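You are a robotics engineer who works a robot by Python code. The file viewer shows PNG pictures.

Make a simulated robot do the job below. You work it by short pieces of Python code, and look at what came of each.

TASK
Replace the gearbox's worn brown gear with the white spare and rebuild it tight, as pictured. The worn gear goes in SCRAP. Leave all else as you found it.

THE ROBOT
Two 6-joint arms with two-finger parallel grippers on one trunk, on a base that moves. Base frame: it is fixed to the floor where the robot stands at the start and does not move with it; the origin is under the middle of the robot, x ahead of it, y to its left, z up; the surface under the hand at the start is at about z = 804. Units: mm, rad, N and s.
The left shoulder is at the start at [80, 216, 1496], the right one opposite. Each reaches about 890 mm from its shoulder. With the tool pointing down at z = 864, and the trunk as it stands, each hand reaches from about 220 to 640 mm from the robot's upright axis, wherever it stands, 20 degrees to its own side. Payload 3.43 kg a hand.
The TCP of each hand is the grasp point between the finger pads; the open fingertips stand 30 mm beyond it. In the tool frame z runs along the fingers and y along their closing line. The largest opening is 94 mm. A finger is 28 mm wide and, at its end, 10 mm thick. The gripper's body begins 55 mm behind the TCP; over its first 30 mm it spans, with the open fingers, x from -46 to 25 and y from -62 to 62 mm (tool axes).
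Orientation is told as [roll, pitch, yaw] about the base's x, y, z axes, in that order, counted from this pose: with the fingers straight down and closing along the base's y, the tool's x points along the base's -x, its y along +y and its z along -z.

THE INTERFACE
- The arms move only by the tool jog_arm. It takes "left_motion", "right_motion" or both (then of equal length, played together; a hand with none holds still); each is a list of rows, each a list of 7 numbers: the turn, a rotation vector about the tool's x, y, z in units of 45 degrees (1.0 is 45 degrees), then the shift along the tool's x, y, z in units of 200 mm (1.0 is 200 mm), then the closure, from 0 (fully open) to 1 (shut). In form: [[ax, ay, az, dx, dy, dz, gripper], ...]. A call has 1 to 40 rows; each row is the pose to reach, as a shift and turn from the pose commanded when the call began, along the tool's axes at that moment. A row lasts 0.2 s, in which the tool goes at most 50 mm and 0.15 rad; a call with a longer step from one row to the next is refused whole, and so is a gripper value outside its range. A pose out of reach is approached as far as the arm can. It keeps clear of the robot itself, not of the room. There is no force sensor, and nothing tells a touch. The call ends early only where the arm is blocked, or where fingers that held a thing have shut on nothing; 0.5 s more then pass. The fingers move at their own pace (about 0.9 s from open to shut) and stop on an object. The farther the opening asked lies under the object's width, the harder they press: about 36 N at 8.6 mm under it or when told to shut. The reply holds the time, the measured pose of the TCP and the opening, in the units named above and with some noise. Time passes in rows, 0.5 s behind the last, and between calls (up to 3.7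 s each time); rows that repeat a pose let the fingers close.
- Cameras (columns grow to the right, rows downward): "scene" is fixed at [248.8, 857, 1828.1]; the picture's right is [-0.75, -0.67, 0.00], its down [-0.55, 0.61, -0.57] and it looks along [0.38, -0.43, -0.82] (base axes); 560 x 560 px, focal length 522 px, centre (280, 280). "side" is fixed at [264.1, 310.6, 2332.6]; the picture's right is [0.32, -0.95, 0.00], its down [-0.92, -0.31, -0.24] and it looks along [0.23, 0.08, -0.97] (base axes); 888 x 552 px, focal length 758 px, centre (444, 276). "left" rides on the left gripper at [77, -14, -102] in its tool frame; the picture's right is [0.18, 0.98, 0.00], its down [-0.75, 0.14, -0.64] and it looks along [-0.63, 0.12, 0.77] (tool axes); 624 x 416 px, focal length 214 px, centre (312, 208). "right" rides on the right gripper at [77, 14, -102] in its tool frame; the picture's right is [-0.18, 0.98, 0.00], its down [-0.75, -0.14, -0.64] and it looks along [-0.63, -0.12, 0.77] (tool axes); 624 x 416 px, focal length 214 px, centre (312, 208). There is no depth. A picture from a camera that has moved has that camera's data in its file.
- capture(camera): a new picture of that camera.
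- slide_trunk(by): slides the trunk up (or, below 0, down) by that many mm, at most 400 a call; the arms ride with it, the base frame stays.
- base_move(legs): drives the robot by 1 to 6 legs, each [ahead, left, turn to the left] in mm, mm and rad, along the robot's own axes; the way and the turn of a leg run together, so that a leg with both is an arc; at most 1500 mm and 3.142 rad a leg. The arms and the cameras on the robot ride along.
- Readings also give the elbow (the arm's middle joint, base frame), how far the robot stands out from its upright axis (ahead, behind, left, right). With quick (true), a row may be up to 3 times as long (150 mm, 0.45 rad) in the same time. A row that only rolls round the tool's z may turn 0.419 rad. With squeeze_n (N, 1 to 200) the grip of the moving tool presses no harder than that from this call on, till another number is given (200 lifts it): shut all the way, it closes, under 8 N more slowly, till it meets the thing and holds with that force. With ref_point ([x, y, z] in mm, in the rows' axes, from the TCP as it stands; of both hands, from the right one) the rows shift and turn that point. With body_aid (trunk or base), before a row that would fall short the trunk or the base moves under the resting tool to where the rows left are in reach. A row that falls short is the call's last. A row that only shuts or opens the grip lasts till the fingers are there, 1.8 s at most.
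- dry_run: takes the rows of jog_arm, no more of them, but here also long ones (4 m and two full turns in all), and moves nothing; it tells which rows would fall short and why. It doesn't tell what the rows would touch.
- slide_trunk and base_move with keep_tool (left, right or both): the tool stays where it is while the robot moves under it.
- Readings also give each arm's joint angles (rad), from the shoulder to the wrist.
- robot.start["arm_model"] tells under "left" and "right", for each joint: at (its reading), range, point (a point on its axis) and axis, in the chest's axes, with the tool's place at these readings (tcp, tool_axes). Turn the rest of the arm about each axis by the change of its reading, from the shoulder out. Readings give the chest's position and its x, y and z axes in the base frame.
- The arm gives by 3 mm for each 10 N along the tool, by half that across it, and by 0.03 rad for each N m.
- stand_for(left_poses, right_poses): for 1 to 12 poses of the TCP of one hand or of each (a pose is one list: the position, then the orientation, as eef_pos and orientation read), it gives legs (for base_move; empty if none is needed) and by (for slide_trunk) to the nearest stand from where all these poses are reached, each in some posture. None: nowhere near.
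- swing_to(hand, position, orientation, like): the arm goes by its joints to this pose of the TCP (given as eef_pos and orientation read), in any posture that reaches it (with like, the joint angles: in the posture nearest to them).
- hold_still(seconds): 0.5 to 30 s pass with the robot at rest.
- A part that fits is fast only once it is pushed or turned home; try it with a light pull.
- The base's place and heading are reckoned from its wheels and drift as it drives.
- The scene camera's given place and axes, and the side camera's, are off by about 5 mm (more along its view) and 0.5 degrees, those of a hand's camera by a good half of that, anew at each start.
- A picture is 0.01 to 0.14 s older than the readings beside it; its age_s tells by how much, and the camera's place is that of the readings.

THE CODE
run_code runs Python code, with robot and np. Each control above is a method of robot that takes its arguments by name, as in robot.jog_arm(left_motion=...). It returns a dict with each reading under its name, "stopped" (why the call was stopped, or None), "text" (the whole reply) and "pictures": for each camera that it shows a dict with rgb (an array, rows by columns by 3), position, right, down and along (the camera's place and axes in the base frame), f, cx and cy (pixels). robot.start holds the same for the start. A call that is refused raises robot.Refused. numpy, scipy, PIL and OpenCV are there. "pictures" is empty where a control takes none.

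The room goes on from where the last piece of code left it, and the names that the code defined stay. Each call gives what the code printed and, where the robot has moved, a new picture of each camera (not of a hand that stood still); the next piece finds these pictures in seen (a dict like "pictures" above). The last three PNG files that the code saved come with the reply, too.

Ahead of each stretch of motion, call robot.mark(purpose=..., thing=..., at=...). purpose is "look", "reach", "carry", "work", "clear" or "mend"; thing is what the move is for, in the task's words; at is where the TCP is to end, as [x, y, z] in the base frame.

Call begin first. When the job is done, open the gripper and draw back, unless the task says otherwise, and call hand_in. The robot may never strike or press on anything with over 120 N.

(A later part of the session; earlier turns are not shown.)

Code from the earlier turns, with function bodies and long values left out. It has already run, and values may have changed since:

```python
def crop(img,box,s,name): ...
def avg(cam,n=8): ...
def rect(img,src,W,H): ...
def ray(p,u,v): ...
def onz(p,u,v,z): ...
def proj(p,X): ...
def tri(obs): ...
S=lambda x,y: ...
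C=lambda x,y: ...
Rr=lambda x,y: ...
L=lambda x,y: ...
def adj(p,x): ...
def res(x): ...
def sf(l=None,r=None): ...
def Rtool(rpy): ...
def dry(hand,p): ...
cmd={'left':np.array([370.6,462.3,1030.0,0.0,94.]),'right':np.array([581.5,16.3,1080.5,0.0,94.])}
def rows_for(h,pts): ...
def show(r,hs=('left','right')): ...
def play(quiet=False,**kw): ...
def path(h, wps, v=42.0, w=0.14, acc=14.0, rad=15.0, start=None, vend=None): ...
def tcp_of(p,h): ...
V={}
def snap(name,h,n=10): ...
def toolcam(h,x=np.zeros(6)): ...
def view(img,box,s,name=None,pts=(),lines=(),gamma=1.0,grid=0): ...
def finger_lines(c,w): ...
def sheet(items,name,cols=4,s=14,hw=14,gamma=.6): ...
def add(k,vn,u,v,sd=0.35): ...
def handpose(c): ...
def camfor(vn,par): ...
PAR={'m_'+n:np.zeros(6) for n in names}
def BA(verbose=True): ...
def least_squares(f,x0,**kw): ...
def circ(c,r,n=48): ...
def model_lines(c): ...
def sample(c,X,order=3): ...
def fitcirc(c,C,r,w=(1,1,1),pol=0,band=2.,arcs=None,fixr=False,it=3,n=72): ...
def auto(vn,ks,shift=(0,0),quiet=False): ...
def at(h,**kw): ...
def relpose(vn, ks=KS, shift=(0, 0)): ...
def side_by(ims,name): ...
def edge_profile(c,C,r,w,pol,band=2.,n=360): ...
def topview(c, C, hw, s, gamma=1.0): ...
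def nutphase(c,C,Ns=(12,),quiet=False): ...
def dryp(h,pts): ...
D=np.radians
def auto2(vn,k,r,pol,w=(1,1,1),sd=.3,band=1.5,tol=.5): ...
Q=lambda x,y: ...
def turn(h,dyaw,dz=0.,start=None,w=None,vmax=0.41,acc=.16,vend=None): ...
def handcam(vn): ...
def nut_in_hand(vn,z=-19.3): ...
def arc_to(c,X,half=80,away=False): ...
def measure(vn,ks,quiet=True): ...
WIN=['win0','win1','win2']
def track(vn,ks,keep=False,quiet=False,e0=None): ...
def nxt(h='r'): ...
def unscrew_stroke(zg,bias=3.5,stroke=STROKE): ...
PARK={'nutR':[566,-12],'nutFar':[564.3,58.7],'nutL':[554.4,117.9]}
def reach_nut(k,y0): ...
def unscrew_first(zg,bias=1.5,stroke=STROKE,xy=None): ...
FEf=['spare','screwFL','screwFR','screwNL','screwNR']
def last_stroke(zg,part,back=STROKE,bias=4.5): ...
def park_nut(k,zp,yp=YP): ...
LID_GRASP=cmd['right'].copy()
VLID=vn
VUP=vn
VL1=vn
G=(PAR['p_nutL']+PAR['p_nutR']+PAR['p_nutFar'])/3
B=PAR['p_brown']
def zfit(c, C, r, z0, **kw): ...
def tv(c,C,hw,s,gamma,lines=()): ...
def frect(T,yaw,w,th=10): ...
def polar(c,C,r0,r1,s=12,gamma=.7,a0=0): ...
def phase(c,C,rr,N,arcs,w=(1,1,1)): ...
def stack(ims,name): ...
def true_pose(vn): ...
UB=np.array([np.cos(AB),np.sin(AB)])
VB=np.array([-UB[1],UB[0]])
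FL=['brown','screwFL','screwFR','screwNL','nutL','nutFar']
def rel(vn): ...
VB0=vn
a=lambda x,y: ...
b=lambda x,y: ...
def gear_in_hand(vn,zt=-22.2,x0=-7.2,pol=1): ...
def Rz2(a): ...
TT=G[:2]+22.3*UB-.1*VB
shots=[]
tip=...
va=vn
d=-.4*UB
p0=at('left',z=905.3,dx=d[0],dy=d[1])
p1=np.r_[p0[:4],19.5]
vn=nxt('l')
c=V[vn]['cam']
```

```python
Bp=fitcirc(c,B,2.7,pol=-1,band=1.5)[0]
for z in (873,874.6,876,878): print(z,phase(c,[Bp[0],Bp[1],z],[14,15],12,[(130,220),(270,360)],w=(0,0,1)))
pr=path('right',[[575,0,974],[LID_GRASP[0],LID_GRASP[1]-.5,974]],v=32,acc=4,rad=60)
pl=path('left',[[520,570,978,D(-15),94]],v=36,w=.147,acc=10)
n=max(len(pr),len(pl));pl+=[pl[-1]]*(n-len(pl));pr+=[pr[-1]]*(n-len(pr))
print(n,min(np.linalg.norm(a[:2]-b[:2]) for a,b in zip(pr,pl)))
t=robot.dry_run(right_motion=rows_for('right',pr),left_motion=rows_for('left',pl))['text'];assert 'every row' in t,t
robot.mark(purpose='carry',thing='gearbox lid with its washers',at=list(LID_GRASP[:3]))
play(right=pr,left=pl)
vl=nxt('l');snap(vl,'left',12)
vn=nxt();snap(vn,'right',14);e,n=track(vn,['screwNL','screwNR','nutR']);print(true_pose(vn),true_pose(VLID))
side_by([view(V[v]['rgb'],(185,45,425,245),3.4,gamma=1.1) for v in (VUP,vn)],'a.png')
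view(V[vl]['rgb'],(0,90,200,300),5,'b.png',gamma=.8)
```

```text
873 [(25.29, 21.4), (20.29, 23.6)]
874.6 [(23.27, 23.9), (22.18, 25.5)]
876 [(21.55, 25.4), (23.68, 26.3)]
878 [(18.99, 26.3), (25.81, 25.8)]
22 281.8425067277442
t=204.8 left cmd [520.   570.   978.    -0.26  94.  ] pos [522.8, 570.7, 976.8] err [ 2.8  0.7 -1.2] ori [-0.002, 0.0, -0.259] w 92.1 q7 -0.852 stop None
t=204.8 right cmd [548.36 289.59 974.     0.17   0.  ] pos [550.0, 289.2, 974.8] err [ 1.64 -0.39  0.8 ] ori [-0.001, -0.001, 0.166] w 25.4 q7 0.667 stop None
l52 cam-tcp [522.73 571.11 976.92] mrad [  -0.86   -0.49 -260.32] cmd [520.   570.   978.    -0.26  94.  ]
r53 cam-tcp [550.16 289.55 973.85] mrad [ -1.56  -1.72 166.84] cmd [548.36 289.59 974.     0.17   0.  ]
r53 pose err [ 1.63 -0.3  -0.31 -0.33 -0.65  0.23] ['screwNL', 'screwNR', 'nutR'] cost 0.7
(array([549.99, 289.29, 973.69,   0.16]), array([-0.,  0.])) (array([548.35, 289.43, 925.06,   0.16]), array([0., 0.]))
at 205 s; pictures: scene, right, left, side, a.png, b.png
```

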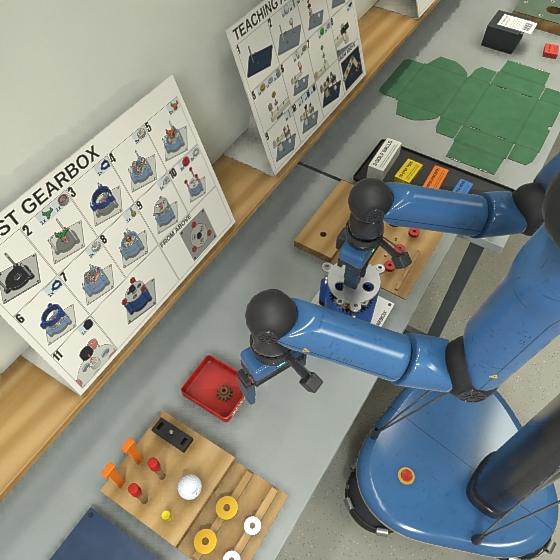

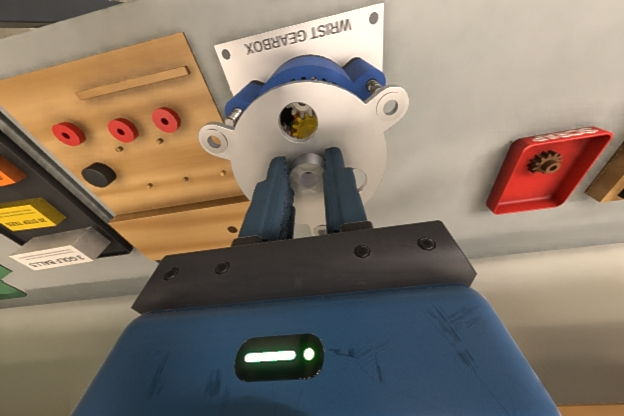

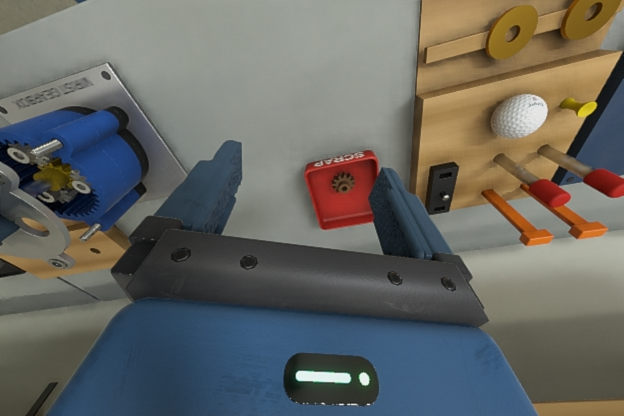

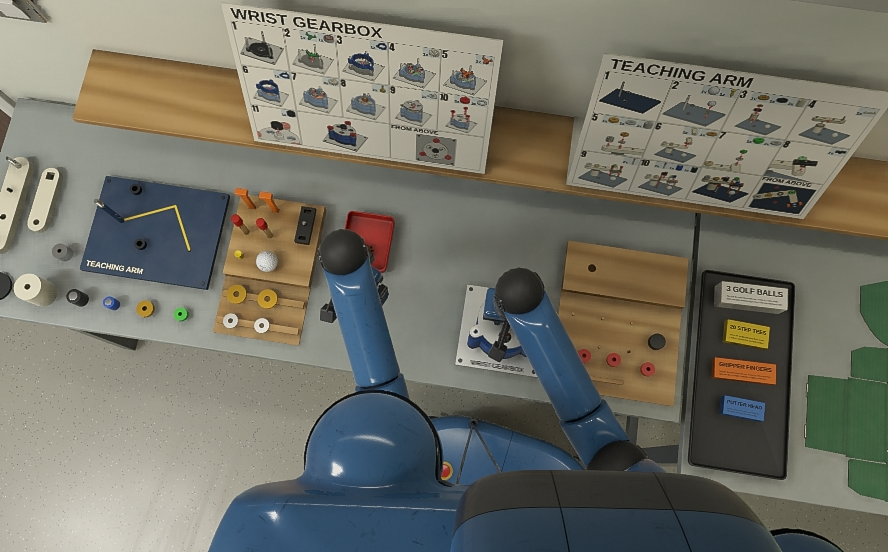

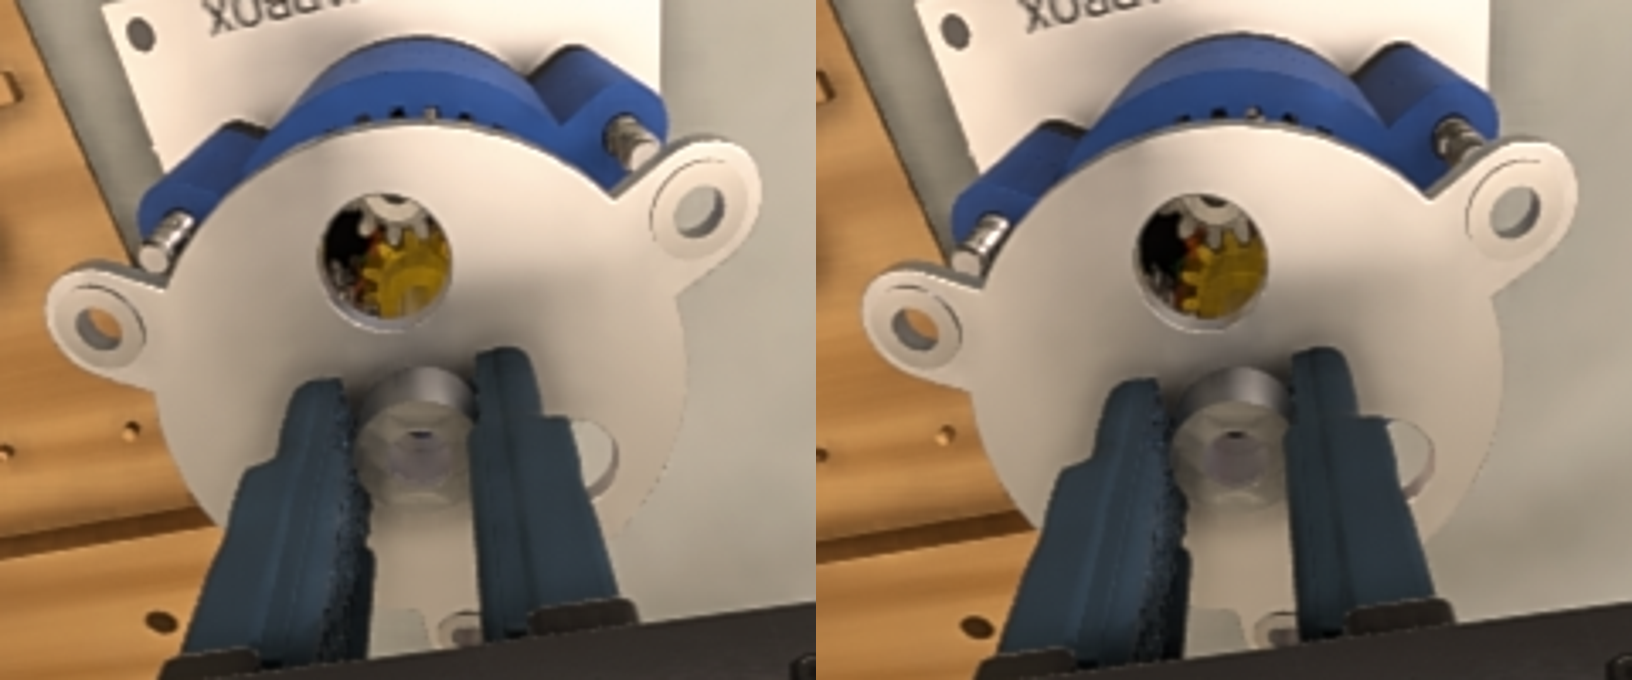

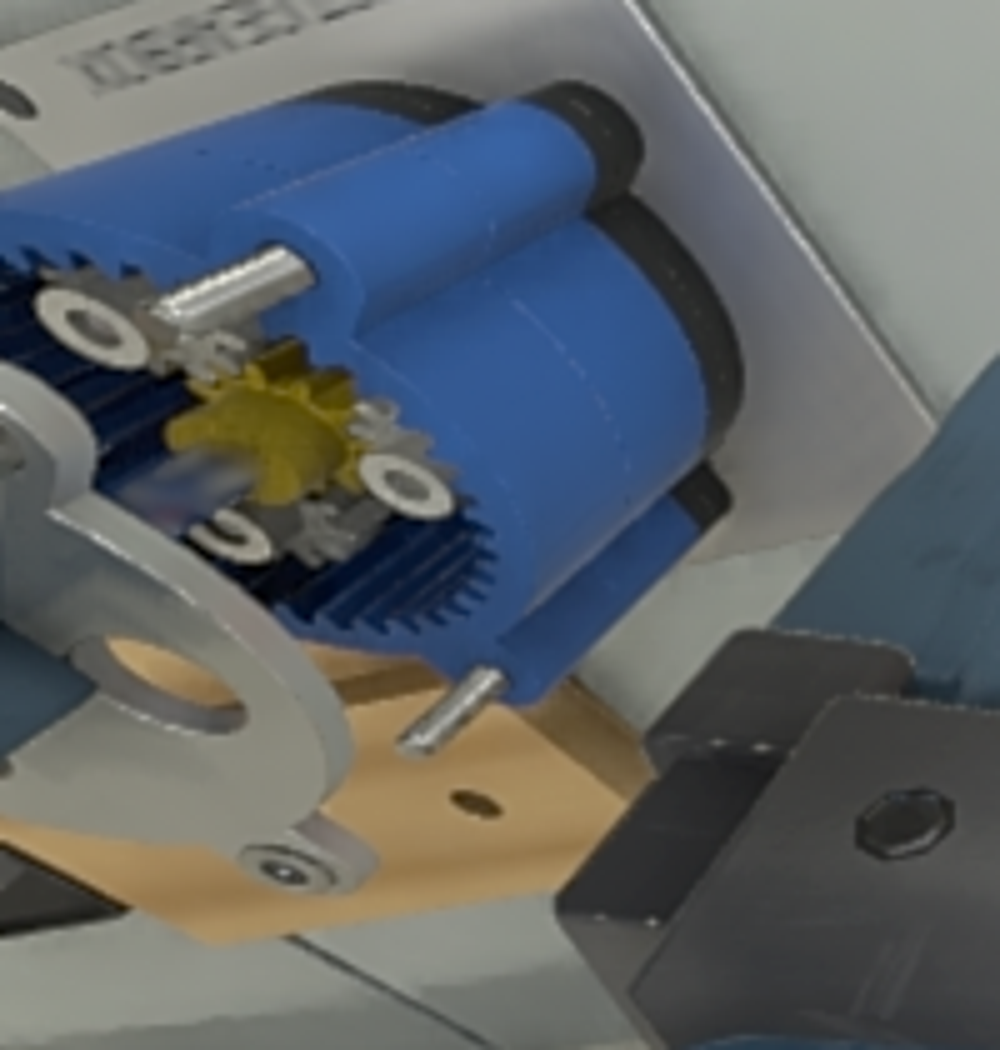

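```python
def lid_in_hand(vn):
    c=handcam(vn);z=-31.3;out=[]
    o=fitcirc(c,[-33,0,z],12,pol=1,arcs=[(100,260)],fixr=True);out.append(o[0][:2])
    for a in (120,240):
        X=[63.9*np.cos(D(a)),63.9*np.sin(D(a)),z]
        o=fitcirc(c,X,8.2,pol=1,arcs=arc_to(c,X,70),fixr=True,band=1.2);out.append(o[0][:2]-X[:2])
    print(vn,'window',out[0],'washers',out[1],out[2])
for v in (VLID,'r29',VUP,vn): lid_in_hand(v)
FLID=['screwNL','screwNR']
for v in (VLID,'r29'):
    e,n=track(v,FLID+['nutL','nutR'],keep=(v==VLID));print(true_pose(v)[0])
LT=(true_pose(VLID)[0]+true_pose('r29')[0])/2; LT[:2]=.5*(LT[:2]+true_pose(VLID)[0][:2]);print(LT,G)
d=LT-true_pose(vn)[0]
play(right=[at('right',dx=d[0],dy=d[1],z=z) for z in (971.5,967.5,964,962)])
vn=nxt();snap(vn,'right',14);e,n=track(vn,FLID,e0=[1.5,0,0,0,0,0]);print(true_pose(vn)[0]-LT,np.degrees(true_pose(vn)[0][3]-LT[3]));lid_in_hand(vn)
```

```text
r28 window [-32.86   0.01] washers [0.33 0.06] [ 0.45 -0.37]
r29 window [-32.84  -0.01] washers [ 0.08 -0.26] [ 0.26 -0.52]
r30 window [-32.91   0.2 ] washers [ 0.06 -0.28] [ 0.26 -0.4 ]
r53 window [-32.85   0.1 ] washers [ 0.13 -0.35] [ 0.31 -0.37]
r28 pose err [-0.03 -0.35 -0.67  1.15  0.54  0.15] ['screwNL', 'screwNR', 'nutL', 'nutR'] cost 0.4
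[548.33 289.74 925.33   0.16]
r29 pose err [ 0.46  0.42 -0.96  0.96  1.17 -0.07] ['screwNL', 'screwNR', 'nutL', 'nutR'] cost 0.6
[548.82 290.51 933.04   0.16]
[548.45 289.93 929.18   0.16] [548.57 289.62 912.29]
t=205.9 right cmd [546.83 290.23 962.     0.17   0.  ] pos [547.8, 289.3, 963.4] err [ 0.97 -0.93  1.4 ] ori [-0.001, -0.001, 0.166] w 25.4 q7 0.67 stop None
r54 cam-tcp [548.65 291.17 962.12] mrad [ -2.19  -2.61 167.6 ] cmd [546.83 290.23 962.     0.17   0.  ]
r54 pose err [ 1.37 -0.49  0.22 -0.16 -0.38  0.58] ['screwNL', 'screwNR'] cost 0.5
[-0.25 -0.19 33.04  0.  ] 0.031013455337349925
r54 window [-32.82   0.17] washers [ 0.13 -0.35] [ 0.3  -0.37]
at 206 s; pictures: scene, right, side
```

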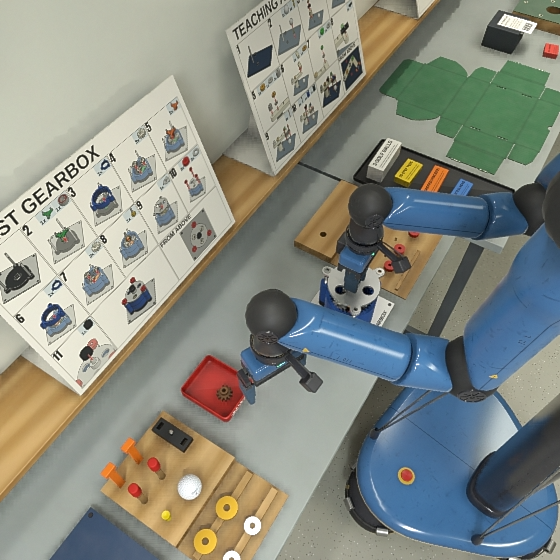

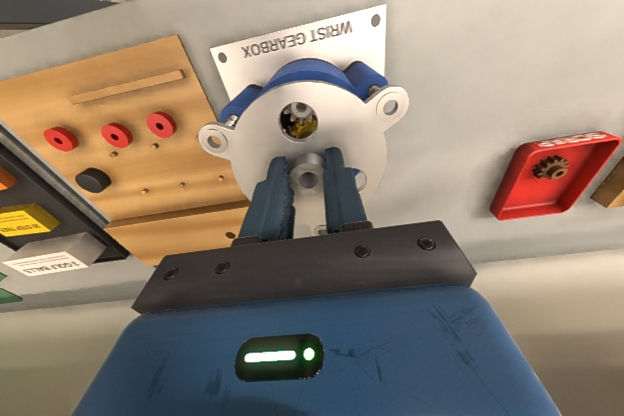

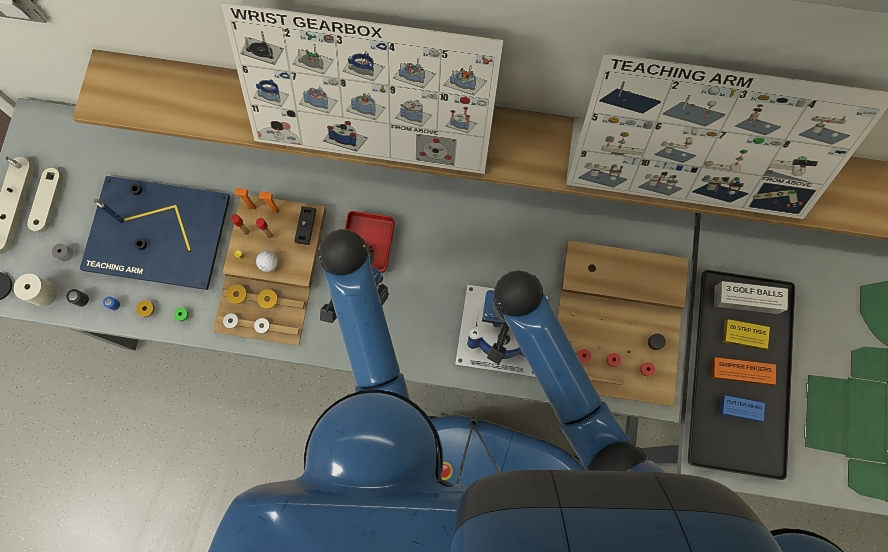

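```python
shots=[]
for zs in [(960,958,955.5,953,951),(949.5,948,946.5,945),(943.7,942.4,941,939.5,938)]:
    d=np.clip(LT-true_pose(vn)[0],-.6,.6)*.7
    play(right=[at('right',dx=d[0],dy=d[1],z=z) for z in zs])
    vn=nxt();snap(vn,'right',12);e,n=track(vn,FLID,e0=[1.5,0,0,0,0,0]);print(true_pose(vn)[0]-LT);lid_in_hand(vn);shots.append(vn)
    if e[2]>1.8 or n<2: break
side_by([view(V[v]['rgb'],(185,65,425,245),3.4,gamma=1.1) for v in shots[-2:]],'a.png')
vl=nxt('l');snap(vl,'left',12);view(V[vl]['rgb'],(0,110,150,280),6,'b.png',gamma=.8)
```

```text
t=207.3 right cmd [547.   290.36 951.     0.17   0.  ] pos [548.5, 291.0, 950.0] err [ 1.5   0.64 -1.  ] ori [-0.002, -0.001, 0.166] w 25.4 q7 0.672 stop None
r55 cam-tcp [548.29 290.43 950.22] mrad [ -1.2   -0.08 166.49] cmd [547.   290.36 951.     0.17   0.  ]
r55 pose err [ 1.29 -0.03 -0.66 -0.01 -0.34  0.36] ['screwNL', 'screwNR'] cost 0.4
[-0.16  0.4  21.16  0.  ]
r55 window [-32.89   0.15] washers [ 0.13 -0.36] [ 0.31 -0.36]
t=208.4 right cmd [547.12 290.08 945.     0.17   0.  ] pos [549.4, 289.9, 943.9] err [ 2.28 -0.18 -1.1 ] ori [-0.002, -0.001, 0.166] w 25.4 q7 0.67 stop None
r56 cam-tcp [548.02 291.77 944.04] mrad [ -0.62  -1.62 165.82] cmd [547.12 290.08 945.     0.17   0.  ]
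r56 pose err [ 1.22 -0.16 -0.76 -0.05 -0.32  0.48] ['screwNL', 'screwNR'] cost 0.4
[-0.11 -0.01 15.05  0.  ]
r56 window [-32.87   0.13] washers [ 0.13 -0.35] [ 0.29 -0.35]
t=209.8 right cmd [547.2  290.09 938.     0.17   0.  ] pos [547.9, 289.2, 938.1] err [ 0.7  -0.89  0.1 ] ori [-0.002, -0.001, 0.166] w 25.4 q7 0.67 stop None
r57 cam-tcp [547.69 289.63 936.96] mrad [ -1.33  -2.01 167.48] cmd [547.2  290.09 938.     0.17   0.  ]
r57 pose err [ 1.09 -0.56 -0.59 -0.15 -0.27  0.38] ['screwNL', 'screwNR'] cost 0.4
[-0.17 -0.41  8.22  0.  ]
r57 window [-32.79   0.06] washers [ 0.56 -0.11] [ 0.57 -0.35]
l58 cam-tcp [522.73 571.13 976.93] mrad [  -0.74   -0.5  -260.33] cmd [520.   570.   978.    -0.26  94.  ]
at 210 s; pictures: scene, right, side, a.png, b.png
```

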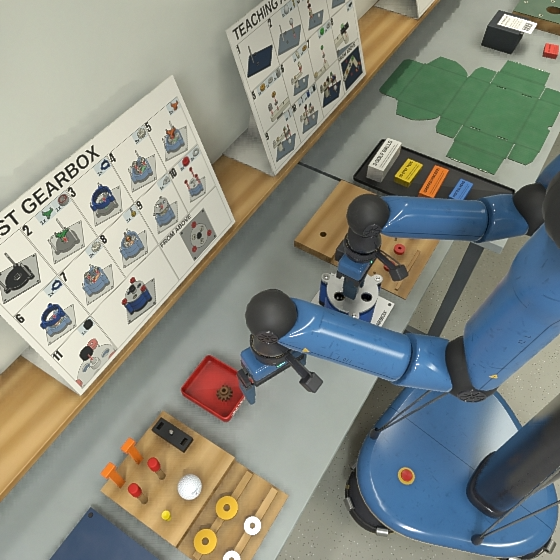

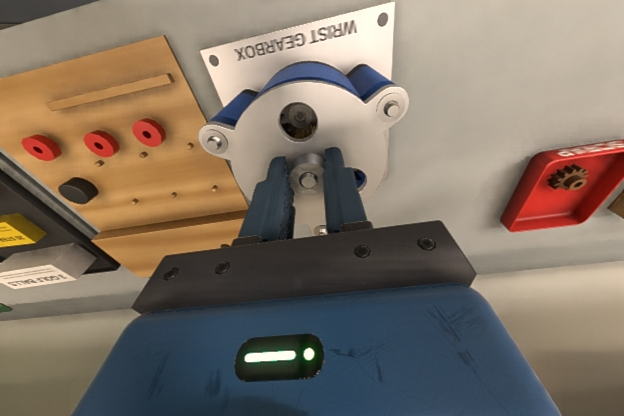

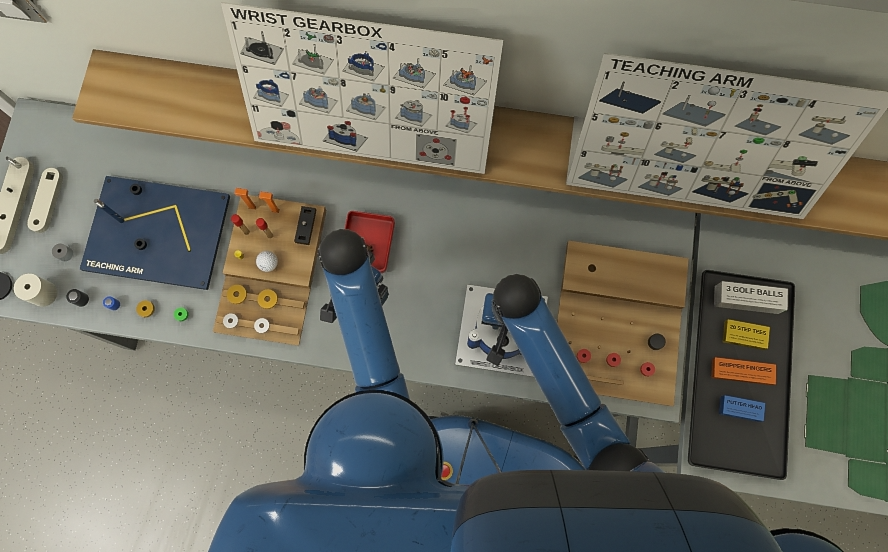

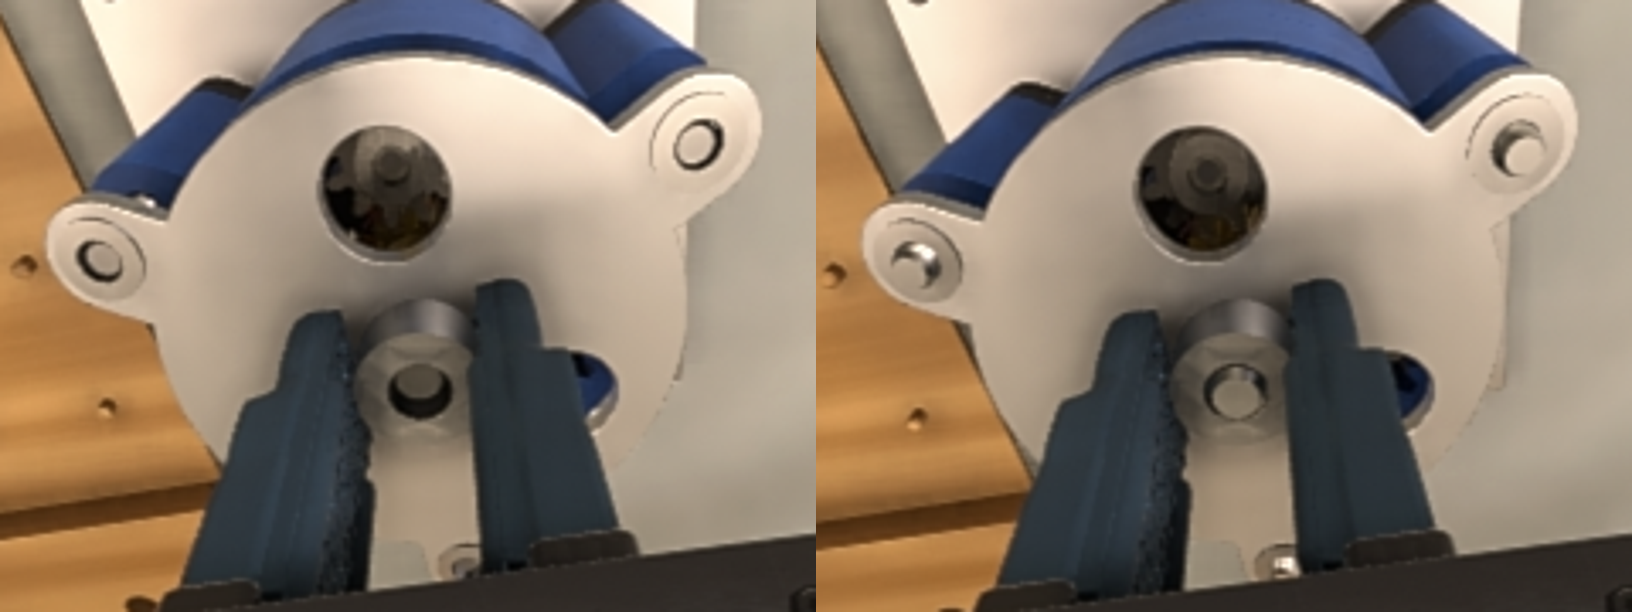

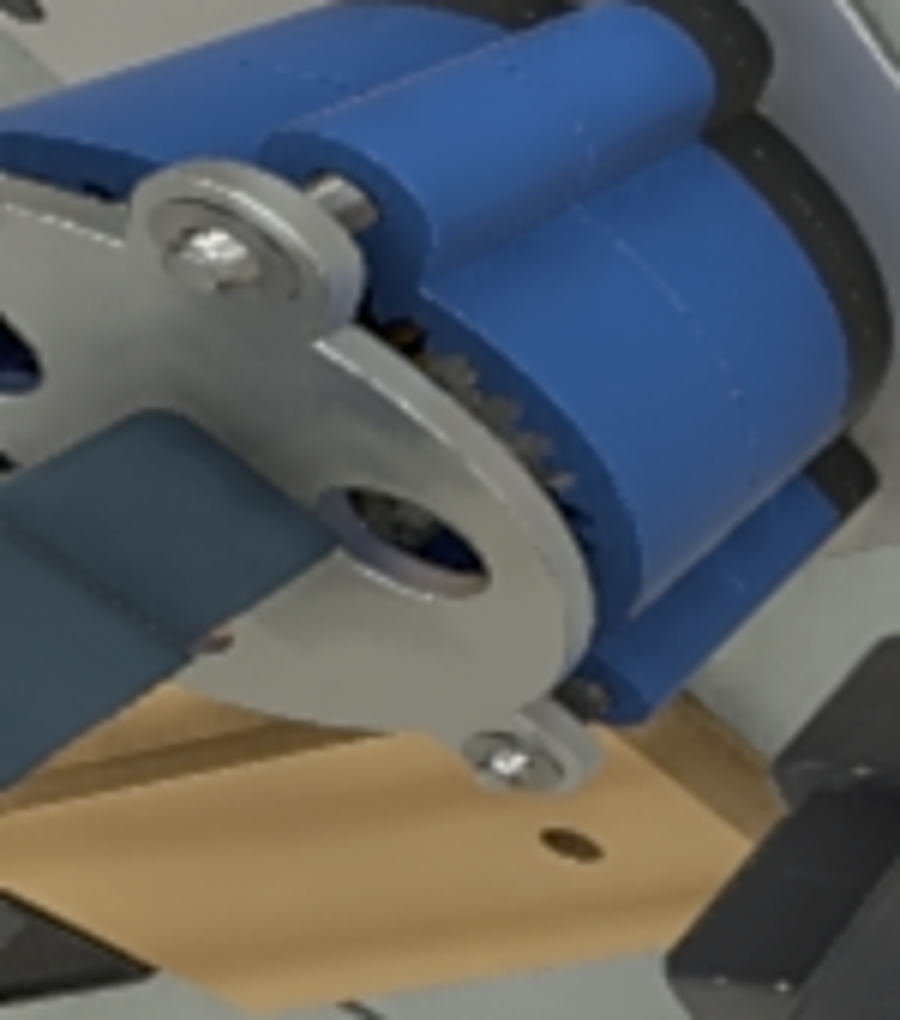

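```python
play(right=[at('right',dy=.2,z=z) for z in (935,931.5,928,925.5,923.5,922)])
vn=nxt();snap(vn,'right',12);e,n=track(vn,FLID+['nutL','nutR'],e0=[1.3,0,3,0,0,0]);print(true_pose(vn)[0],true_pose(VLID)[0]);lid_in_hand(vn)
side_by([view(V[v]['rgb'],(185,65,425,245),3.4,gamma=1.1) for v in (VLID,vn)],'a.png')
vl=nxt('l');snap(vl,'left',12);view(V[vl]['rgb'],(0,110,150,280),5,'b.png',gamma=.8)
NP={}
for k in PARK:
    ob=[]
    for v in (vn,'r53','r25'):
        c=V[v]['cam'];X=np.array(PARK[k]+[819.5]);u,w_=proj(c,X)
        if not 5<u<615 or (v=='r25' and k=='nutL'): continue
        o=fitcirc(c,X,4.05,w=(1,0,0),pol=1,band=3.5);print(k,v,o[0],'%.2f %.2f'%(o[1],o[3]),nutphase(c,o[0]))
        if v==vn: NP[k]=o[0]
print(fitcirc(V[vn]['cam'],[628,-14,822.5],15.5,pol=1,arcs=arc_to(V[vn]['cam'],[628,-14],70,True),fixr=True,band=4))
```

```text
t=211.1 right cmd [547.2  290.29 922.     0.17   0.  ] pos [548.1, 289.5, 925.6] err [ 0.9  -0.79  3.6 ] ori [0.001, -0.001, 0.166] w 25.4 q7 0.67 stop None
r59 cam-tcp [547.86 290.31 925.41] mrad [  2.68  -0.52 164.96] cmd [547.2  290.29 922.     0.17   0.  ]
r59 pose err [ 0.96  0.04  3.24  0.76 -1.79  0.41] ['screwNL', 'screwNR', 'nutL', 'nutR'] cost 1.3
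[548.16 290.33 925.24   0.16] [548.33 289.74 925.33   0.16]
r59 window [-32.78  -0.01] washers [ 0.56 -0.03] [ 0.58 -0.43]
l60 cam-tcp [522.4  570.85 977.28] mrad [  -0.24   -1.04 -260.43] cmd [520.   570.   978.    -0.26  94.  ]
nutR r59 [567.04 -10.67 819.5 ] 3.96 0.97 [(12, 0.203, -6.4)]
nutR r53 [566.93 -10.19 819.5 ] 3.91 0.99 [(12, 0.177, -9.1)]
nutFar r59 [563.85  59.65 819.5 ] 3.93 1.00 [(12, 0.19, -4.7)]
nutFar r53 [563.84  59.84 819.5 ] 3.81 1.00 [(12, 0.175, -5.5)]
nutFar r25 [564.44  59.38 819.5 ] 3.89 0.99 [(12, 0.149, -3.4)]
nutL r59 [552.81 118.53 819.5 ] 3.90 1.00 [(12, 0.159, -6.8)]
nutL r53 [552.92 118.67 819.5 ] 3.87 1.00 [(12, 0.169, -6.2)]
(array([626.37, -12.77, 822.5 ]), 15.5, np.float64(0.10824510239782015), np.float64(0.9142857142857143))
at 211 s; pictures: scene, right, side, a.png, b.png
```

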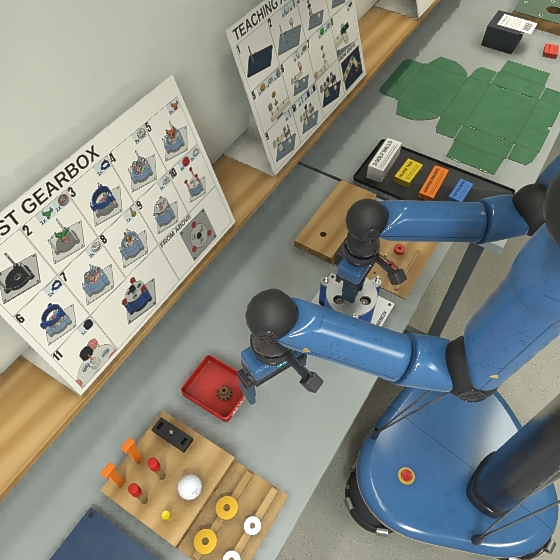

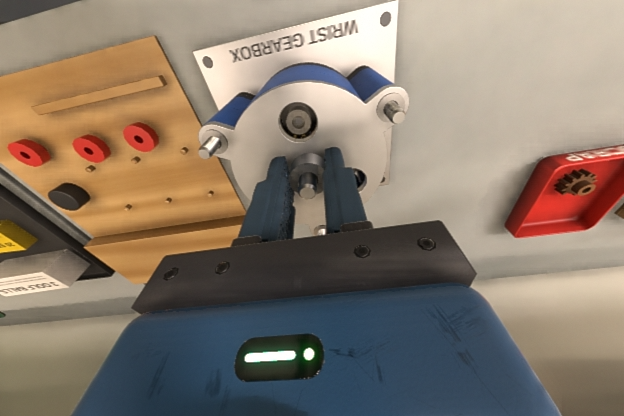

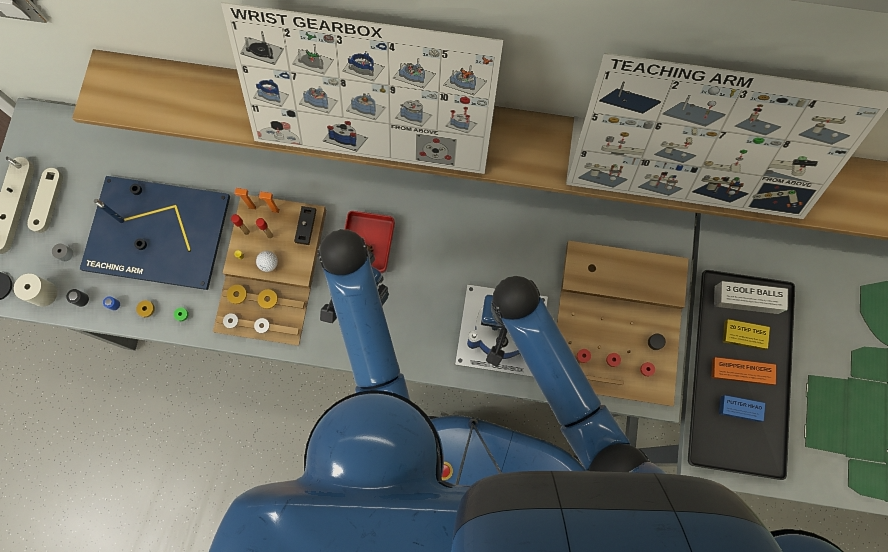

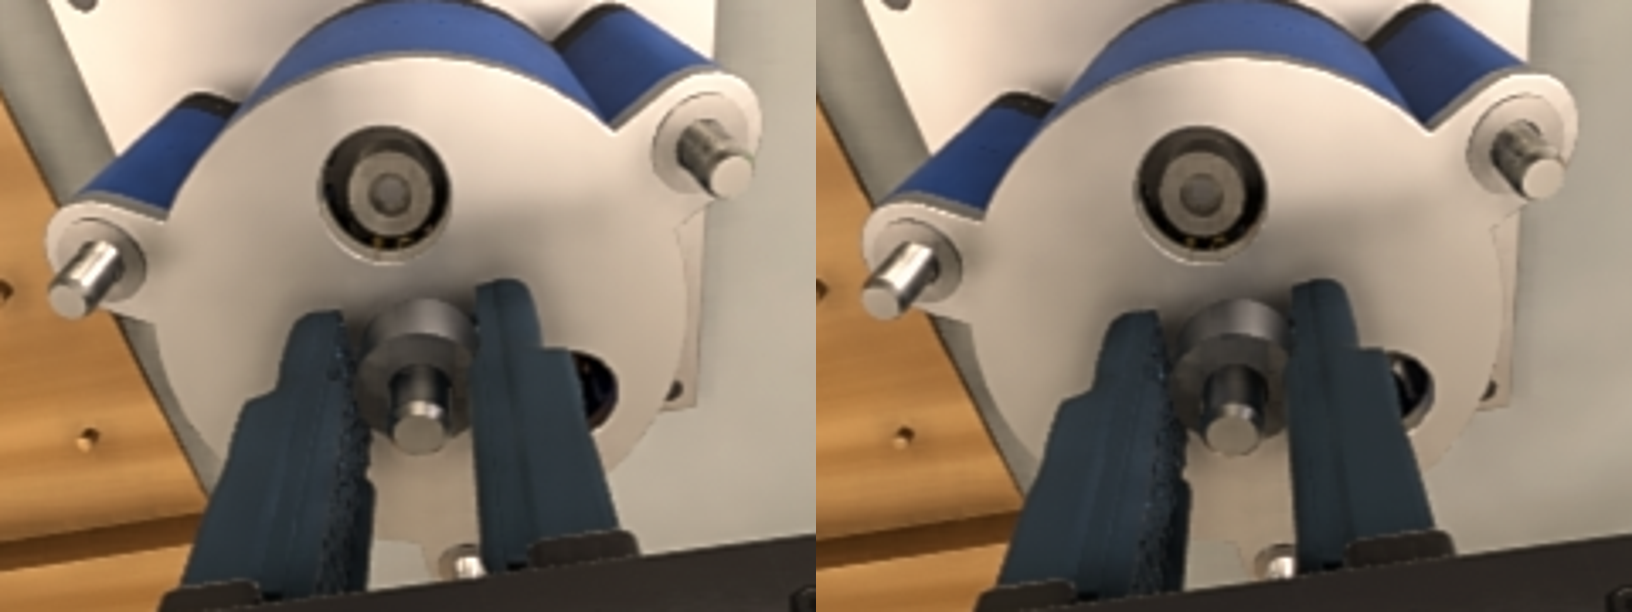

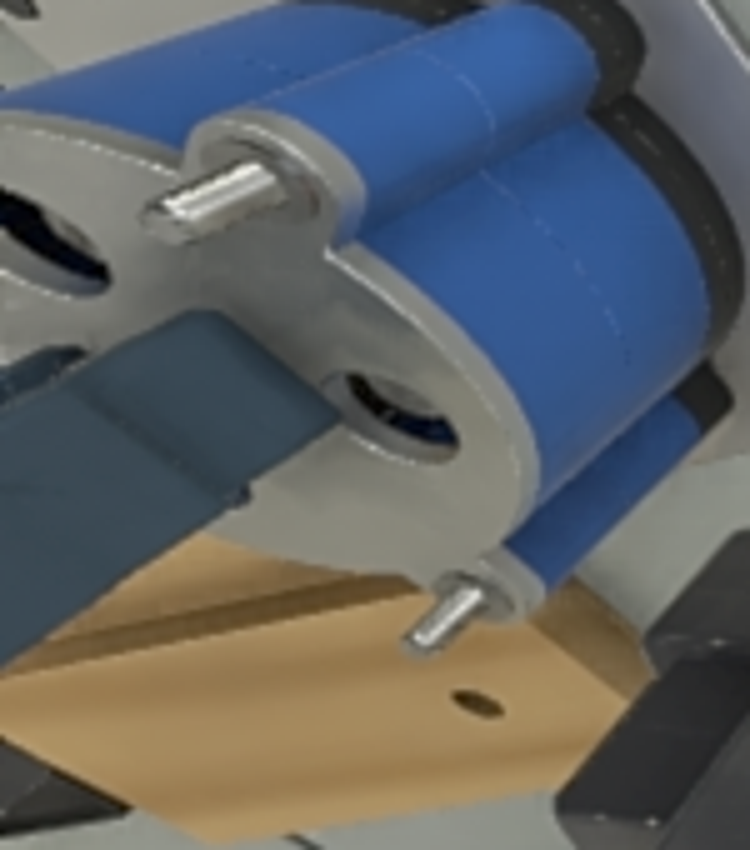

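```python
ROFF=np.array([1.0,-.2])
def bore_in_hand(vn,z=-19.3,x0=(0,0),band=3.5):
    c=handcam(vn);o=fitcirc(c,[x0[0],x0[1],z],4.05,w=(1,0,0),pol=1,band=band)
    print(vn,'bore in hand',o[0],'r %.2f in %.2f'%(o[1],o[3]),nutphase(c,o[0]))
    return o[0][:2],(o[3]>.8 and abs(o[1]-4.05)<.3)
def fetch_nut(k,yp,pre=()):
    X=NP[k];c=pre[-1] if len(pre) else cmd['right'];xy=X[:2]-ROFF
    mid=c[:2]+(xy-c[:2])*.7
    pts=list(pre)+path('right',[[None,None,974],[mid[0],mid[1],968,c[3]+(yp-c[3])*.7,38],[xy[0],xy[1],885,yp,38],[None,None,862]],vend=8,acc=12,w=.147,start=c)
    assert dryp('right',pts)
    robot.mark(purpose='reach',thing='red nut',at=[X[0],X[1],838.8])
    play(right=pts)
    vn=nxt();snap(vn,'right',10);b,ok=bore_in_hand(vn,819.5-862)
    assert ok and np.linalg.norm(b)<3.5,'nut not where expected'
    d=Rz2(yp)@b
    play(right=[at('right',dx=d[0],dy=d[1],z=z) for z in (856,848,842,838.8)])
    vn=nxt();snap(vn,'right',10);b,ok=bore_in_hand(vn)
    assert ok and np.linalg.norm(b)<2.5,'nut not where expected'
    d=Rz2(yp)@(b*[.6,1]);p0=at('right',dx=d[0],dy=d[1])
    play(right=([p0] if np.linalg.norm(d)>.5 else [])+[np.r_[(p0 if np.linalg.norm(d)>.5 else cmd['right'])[:4],0]])
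    vn=nxt();snap(vn,'right',10);return bore_in_hand(vn)
robot.mark(purpose='clear',thing='gearbox lid',at=[G[0],G[1],974])
p0=at('right',z=925.7)
play(right=[p0,np.r_[p0[:4],38]])
fetch_nut('nutL',D(98.7))
```

```text
t=212.0 right cmd [547.2  290.29 925.7    0.17  38.  ] pos [548.2, 289.7, 925.2] err [ 1.   -0.59 -0.5 ] ori [-0.001, -0.001, 0.166] w 38.1 q7 0.67 stop None
t=215.4 right cmd [551.81 118.73 862.     1.72  38.  ] pos [553.5, 117.9, 861.1] err [ 1.69 -0.83 -0.9 ] ori [0.003, -0.005, 1.716] w 38.1 q7 -1.232 stop None
r61 cam-tcp [553.   117.67 859.98] mrad [   4.97   -3.3  1718.13] cmd [551.81 118.73 862.     1.72  38.  ]
r61 bore in hand [  0.05  -0.97 -42.5 ] r 4.10 in 1.00 [(12, 0.234, -13.7)]
t=216.5 right cmd [552.76 118.92 838.8    1.72  38.  ] pos [553.7, 119.3, 837.6] err [ 0.94  0.38 -1.2 ] ori [0.003, -0.005, 1.716] w 38.1 q7 -1.232 stop None
r62 cam-tcp [553.22 117.97 838.24] mrad [   2.83   -4.92 1717.73] cmd [552.76 118.92 838.8    1.72  38.  ]
r62 bore in hand [ -0.25  -0.62 -19.3 ] r 4.12 in 1.00 [(12, 0.19, -14.1)]
t=217.4 right cmd [553.4  118.87 838.8    1.72   0.  ] pos [554.0, 119.4, 837.5] err [ 0.6   0.53 -1.3 ] ori [0.003, -0.003, 1.725] w 26.1 q7 -1.241 stop None
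r63 cam-tcp [554.5  119.17 837.13] mrad [   2.79   -4.65 1726.95] cmd [553.4  118.87 838.8    1.72   0.  ]
r63 bore in hand [ -0.28  -0.09 -19.3 ] r 4.12 in 1.00 [(12, 0.292, -13.9)]
at 217 s; pictures: scene, right, side
```

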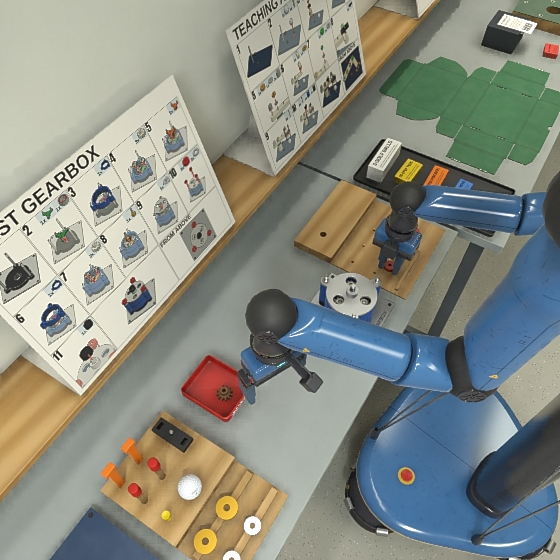

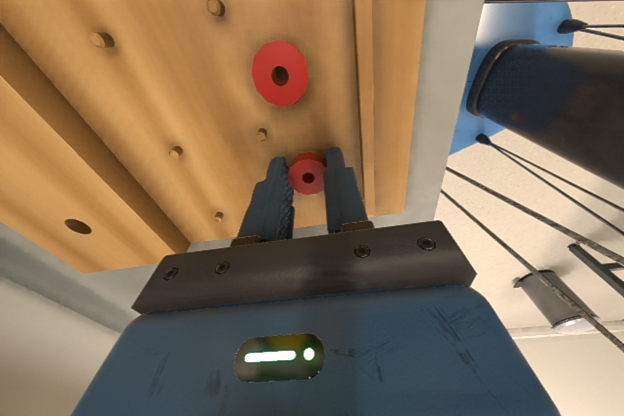

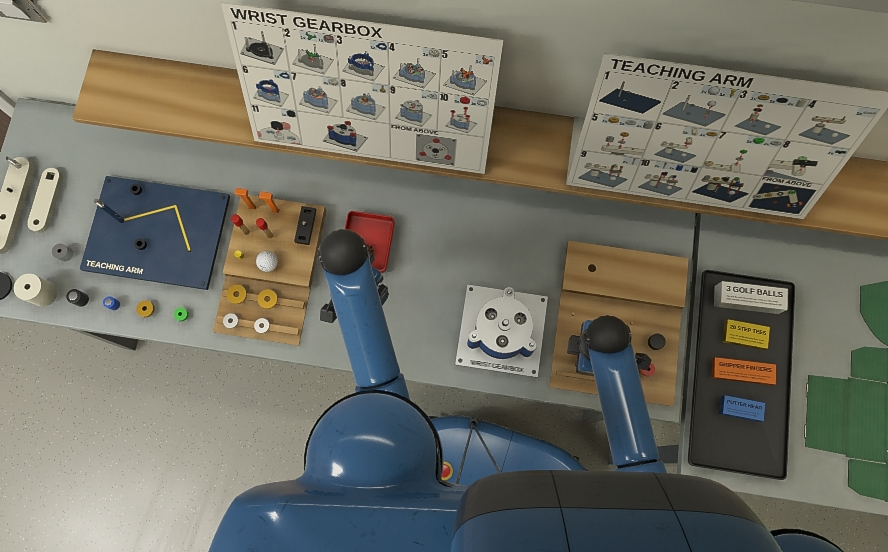

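```python
c=handcam('r62');rel2=Rz2(-D(98.7))@(NP['nutFar']-NP['nutL'])[:2]
o=fitcirc(c,[*rel2,-19.3],4.05,w=(1,0,0),pol=1,band=3);print(rel2,o,'-> held nut at',o[0][:2]-rel2)
def bring_nut(k,y0):
    N=PAR['p_'+k];c=cmd['right'];xy=N[:2]-ROFF;mid=c[:2]+(xy-c[:2])*.25
    p1=path('right',[[None,None,872],[mid[0],mid[1],972,c[3]+(y0-c[3])*.42],[xy[0],xy[1],974,y0]],acc=12,vend=10,w=.147)
    p2=[np.r_[xy,z,y0,0] for z in (969,961,954,950.5)]
    assert dryp('right',p1+p2)
    robot.mark(purpose='carry',thing='red nut',at=[N[0],N[1],935])
    play(right=p1+p2)
FN={'nutL':WIN+['screwNL','screwFL','nutR','pl3'],'nutFar':['screwFL','screwFR'],'nutR':WIN+['nutL','pl3']}
bring_nut('nutL',D(222))
vn=nxt();snap(vn,'right',12);e,n=track(vn,FN['nutL'],e0=[1,0,0,0,0,0]);print(true_pose(vn)[0],PAR['p_nutL']);bore_in_hand(vn)
vl=nxt('l');snap(vl,'left',12);side_by([view(V[vn]['rgb'],(255,115,365,225),7),view(V[vl]['rgb'],(0,100,110,210),7,gamma=.8)],'a.png')
```

```text
[-59.86  -2.02] (array([-60.26,  -3.14, -19.3 ]), np.float64(4.208976388579927), np.float64(0.03684382866337366), np.float64(1.0)) -> held nut at [-0.39 -1.13]
t=222.3 right cmd [507.03 339.17 950.5    3.87   0.  ] pos [509.1, 339.0, 949.8] err [ 2.07 -0.17 -0.7 ] ori [-0.003, -0.001, -2.413] w 26.1 q7 -2.901 stop None
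r64 cam-tcp [509.1  338.33 949.27] mrad [   -4.45    -2.63 -2411.36] cmd [507.03 339.17 950.5    3.87   0.  ]
r64 pose err [ 1.08 -1.01 -0.59  3.93  0.75 -4.01] ['win0', 'win1', 'win2', 'screwNL', 'nutR', 'pl3'] cost 10.3
[508.11 338.15 949.91   3.87] [508.03 338.97 912.31]
r64 bore in hand [ -0.26  -0.09 -19.3 ] r 4.06 in 0.92 [(12, 0.261, 13.8)]
l65 cam-tcp [522.65 571.13 976.94] mrad [  -0.71   -0.63 -260.33] cmd [520.   570.   978.    -0.26  94.  ]
at 222 s; pictures: scene, right, side, a.png
```

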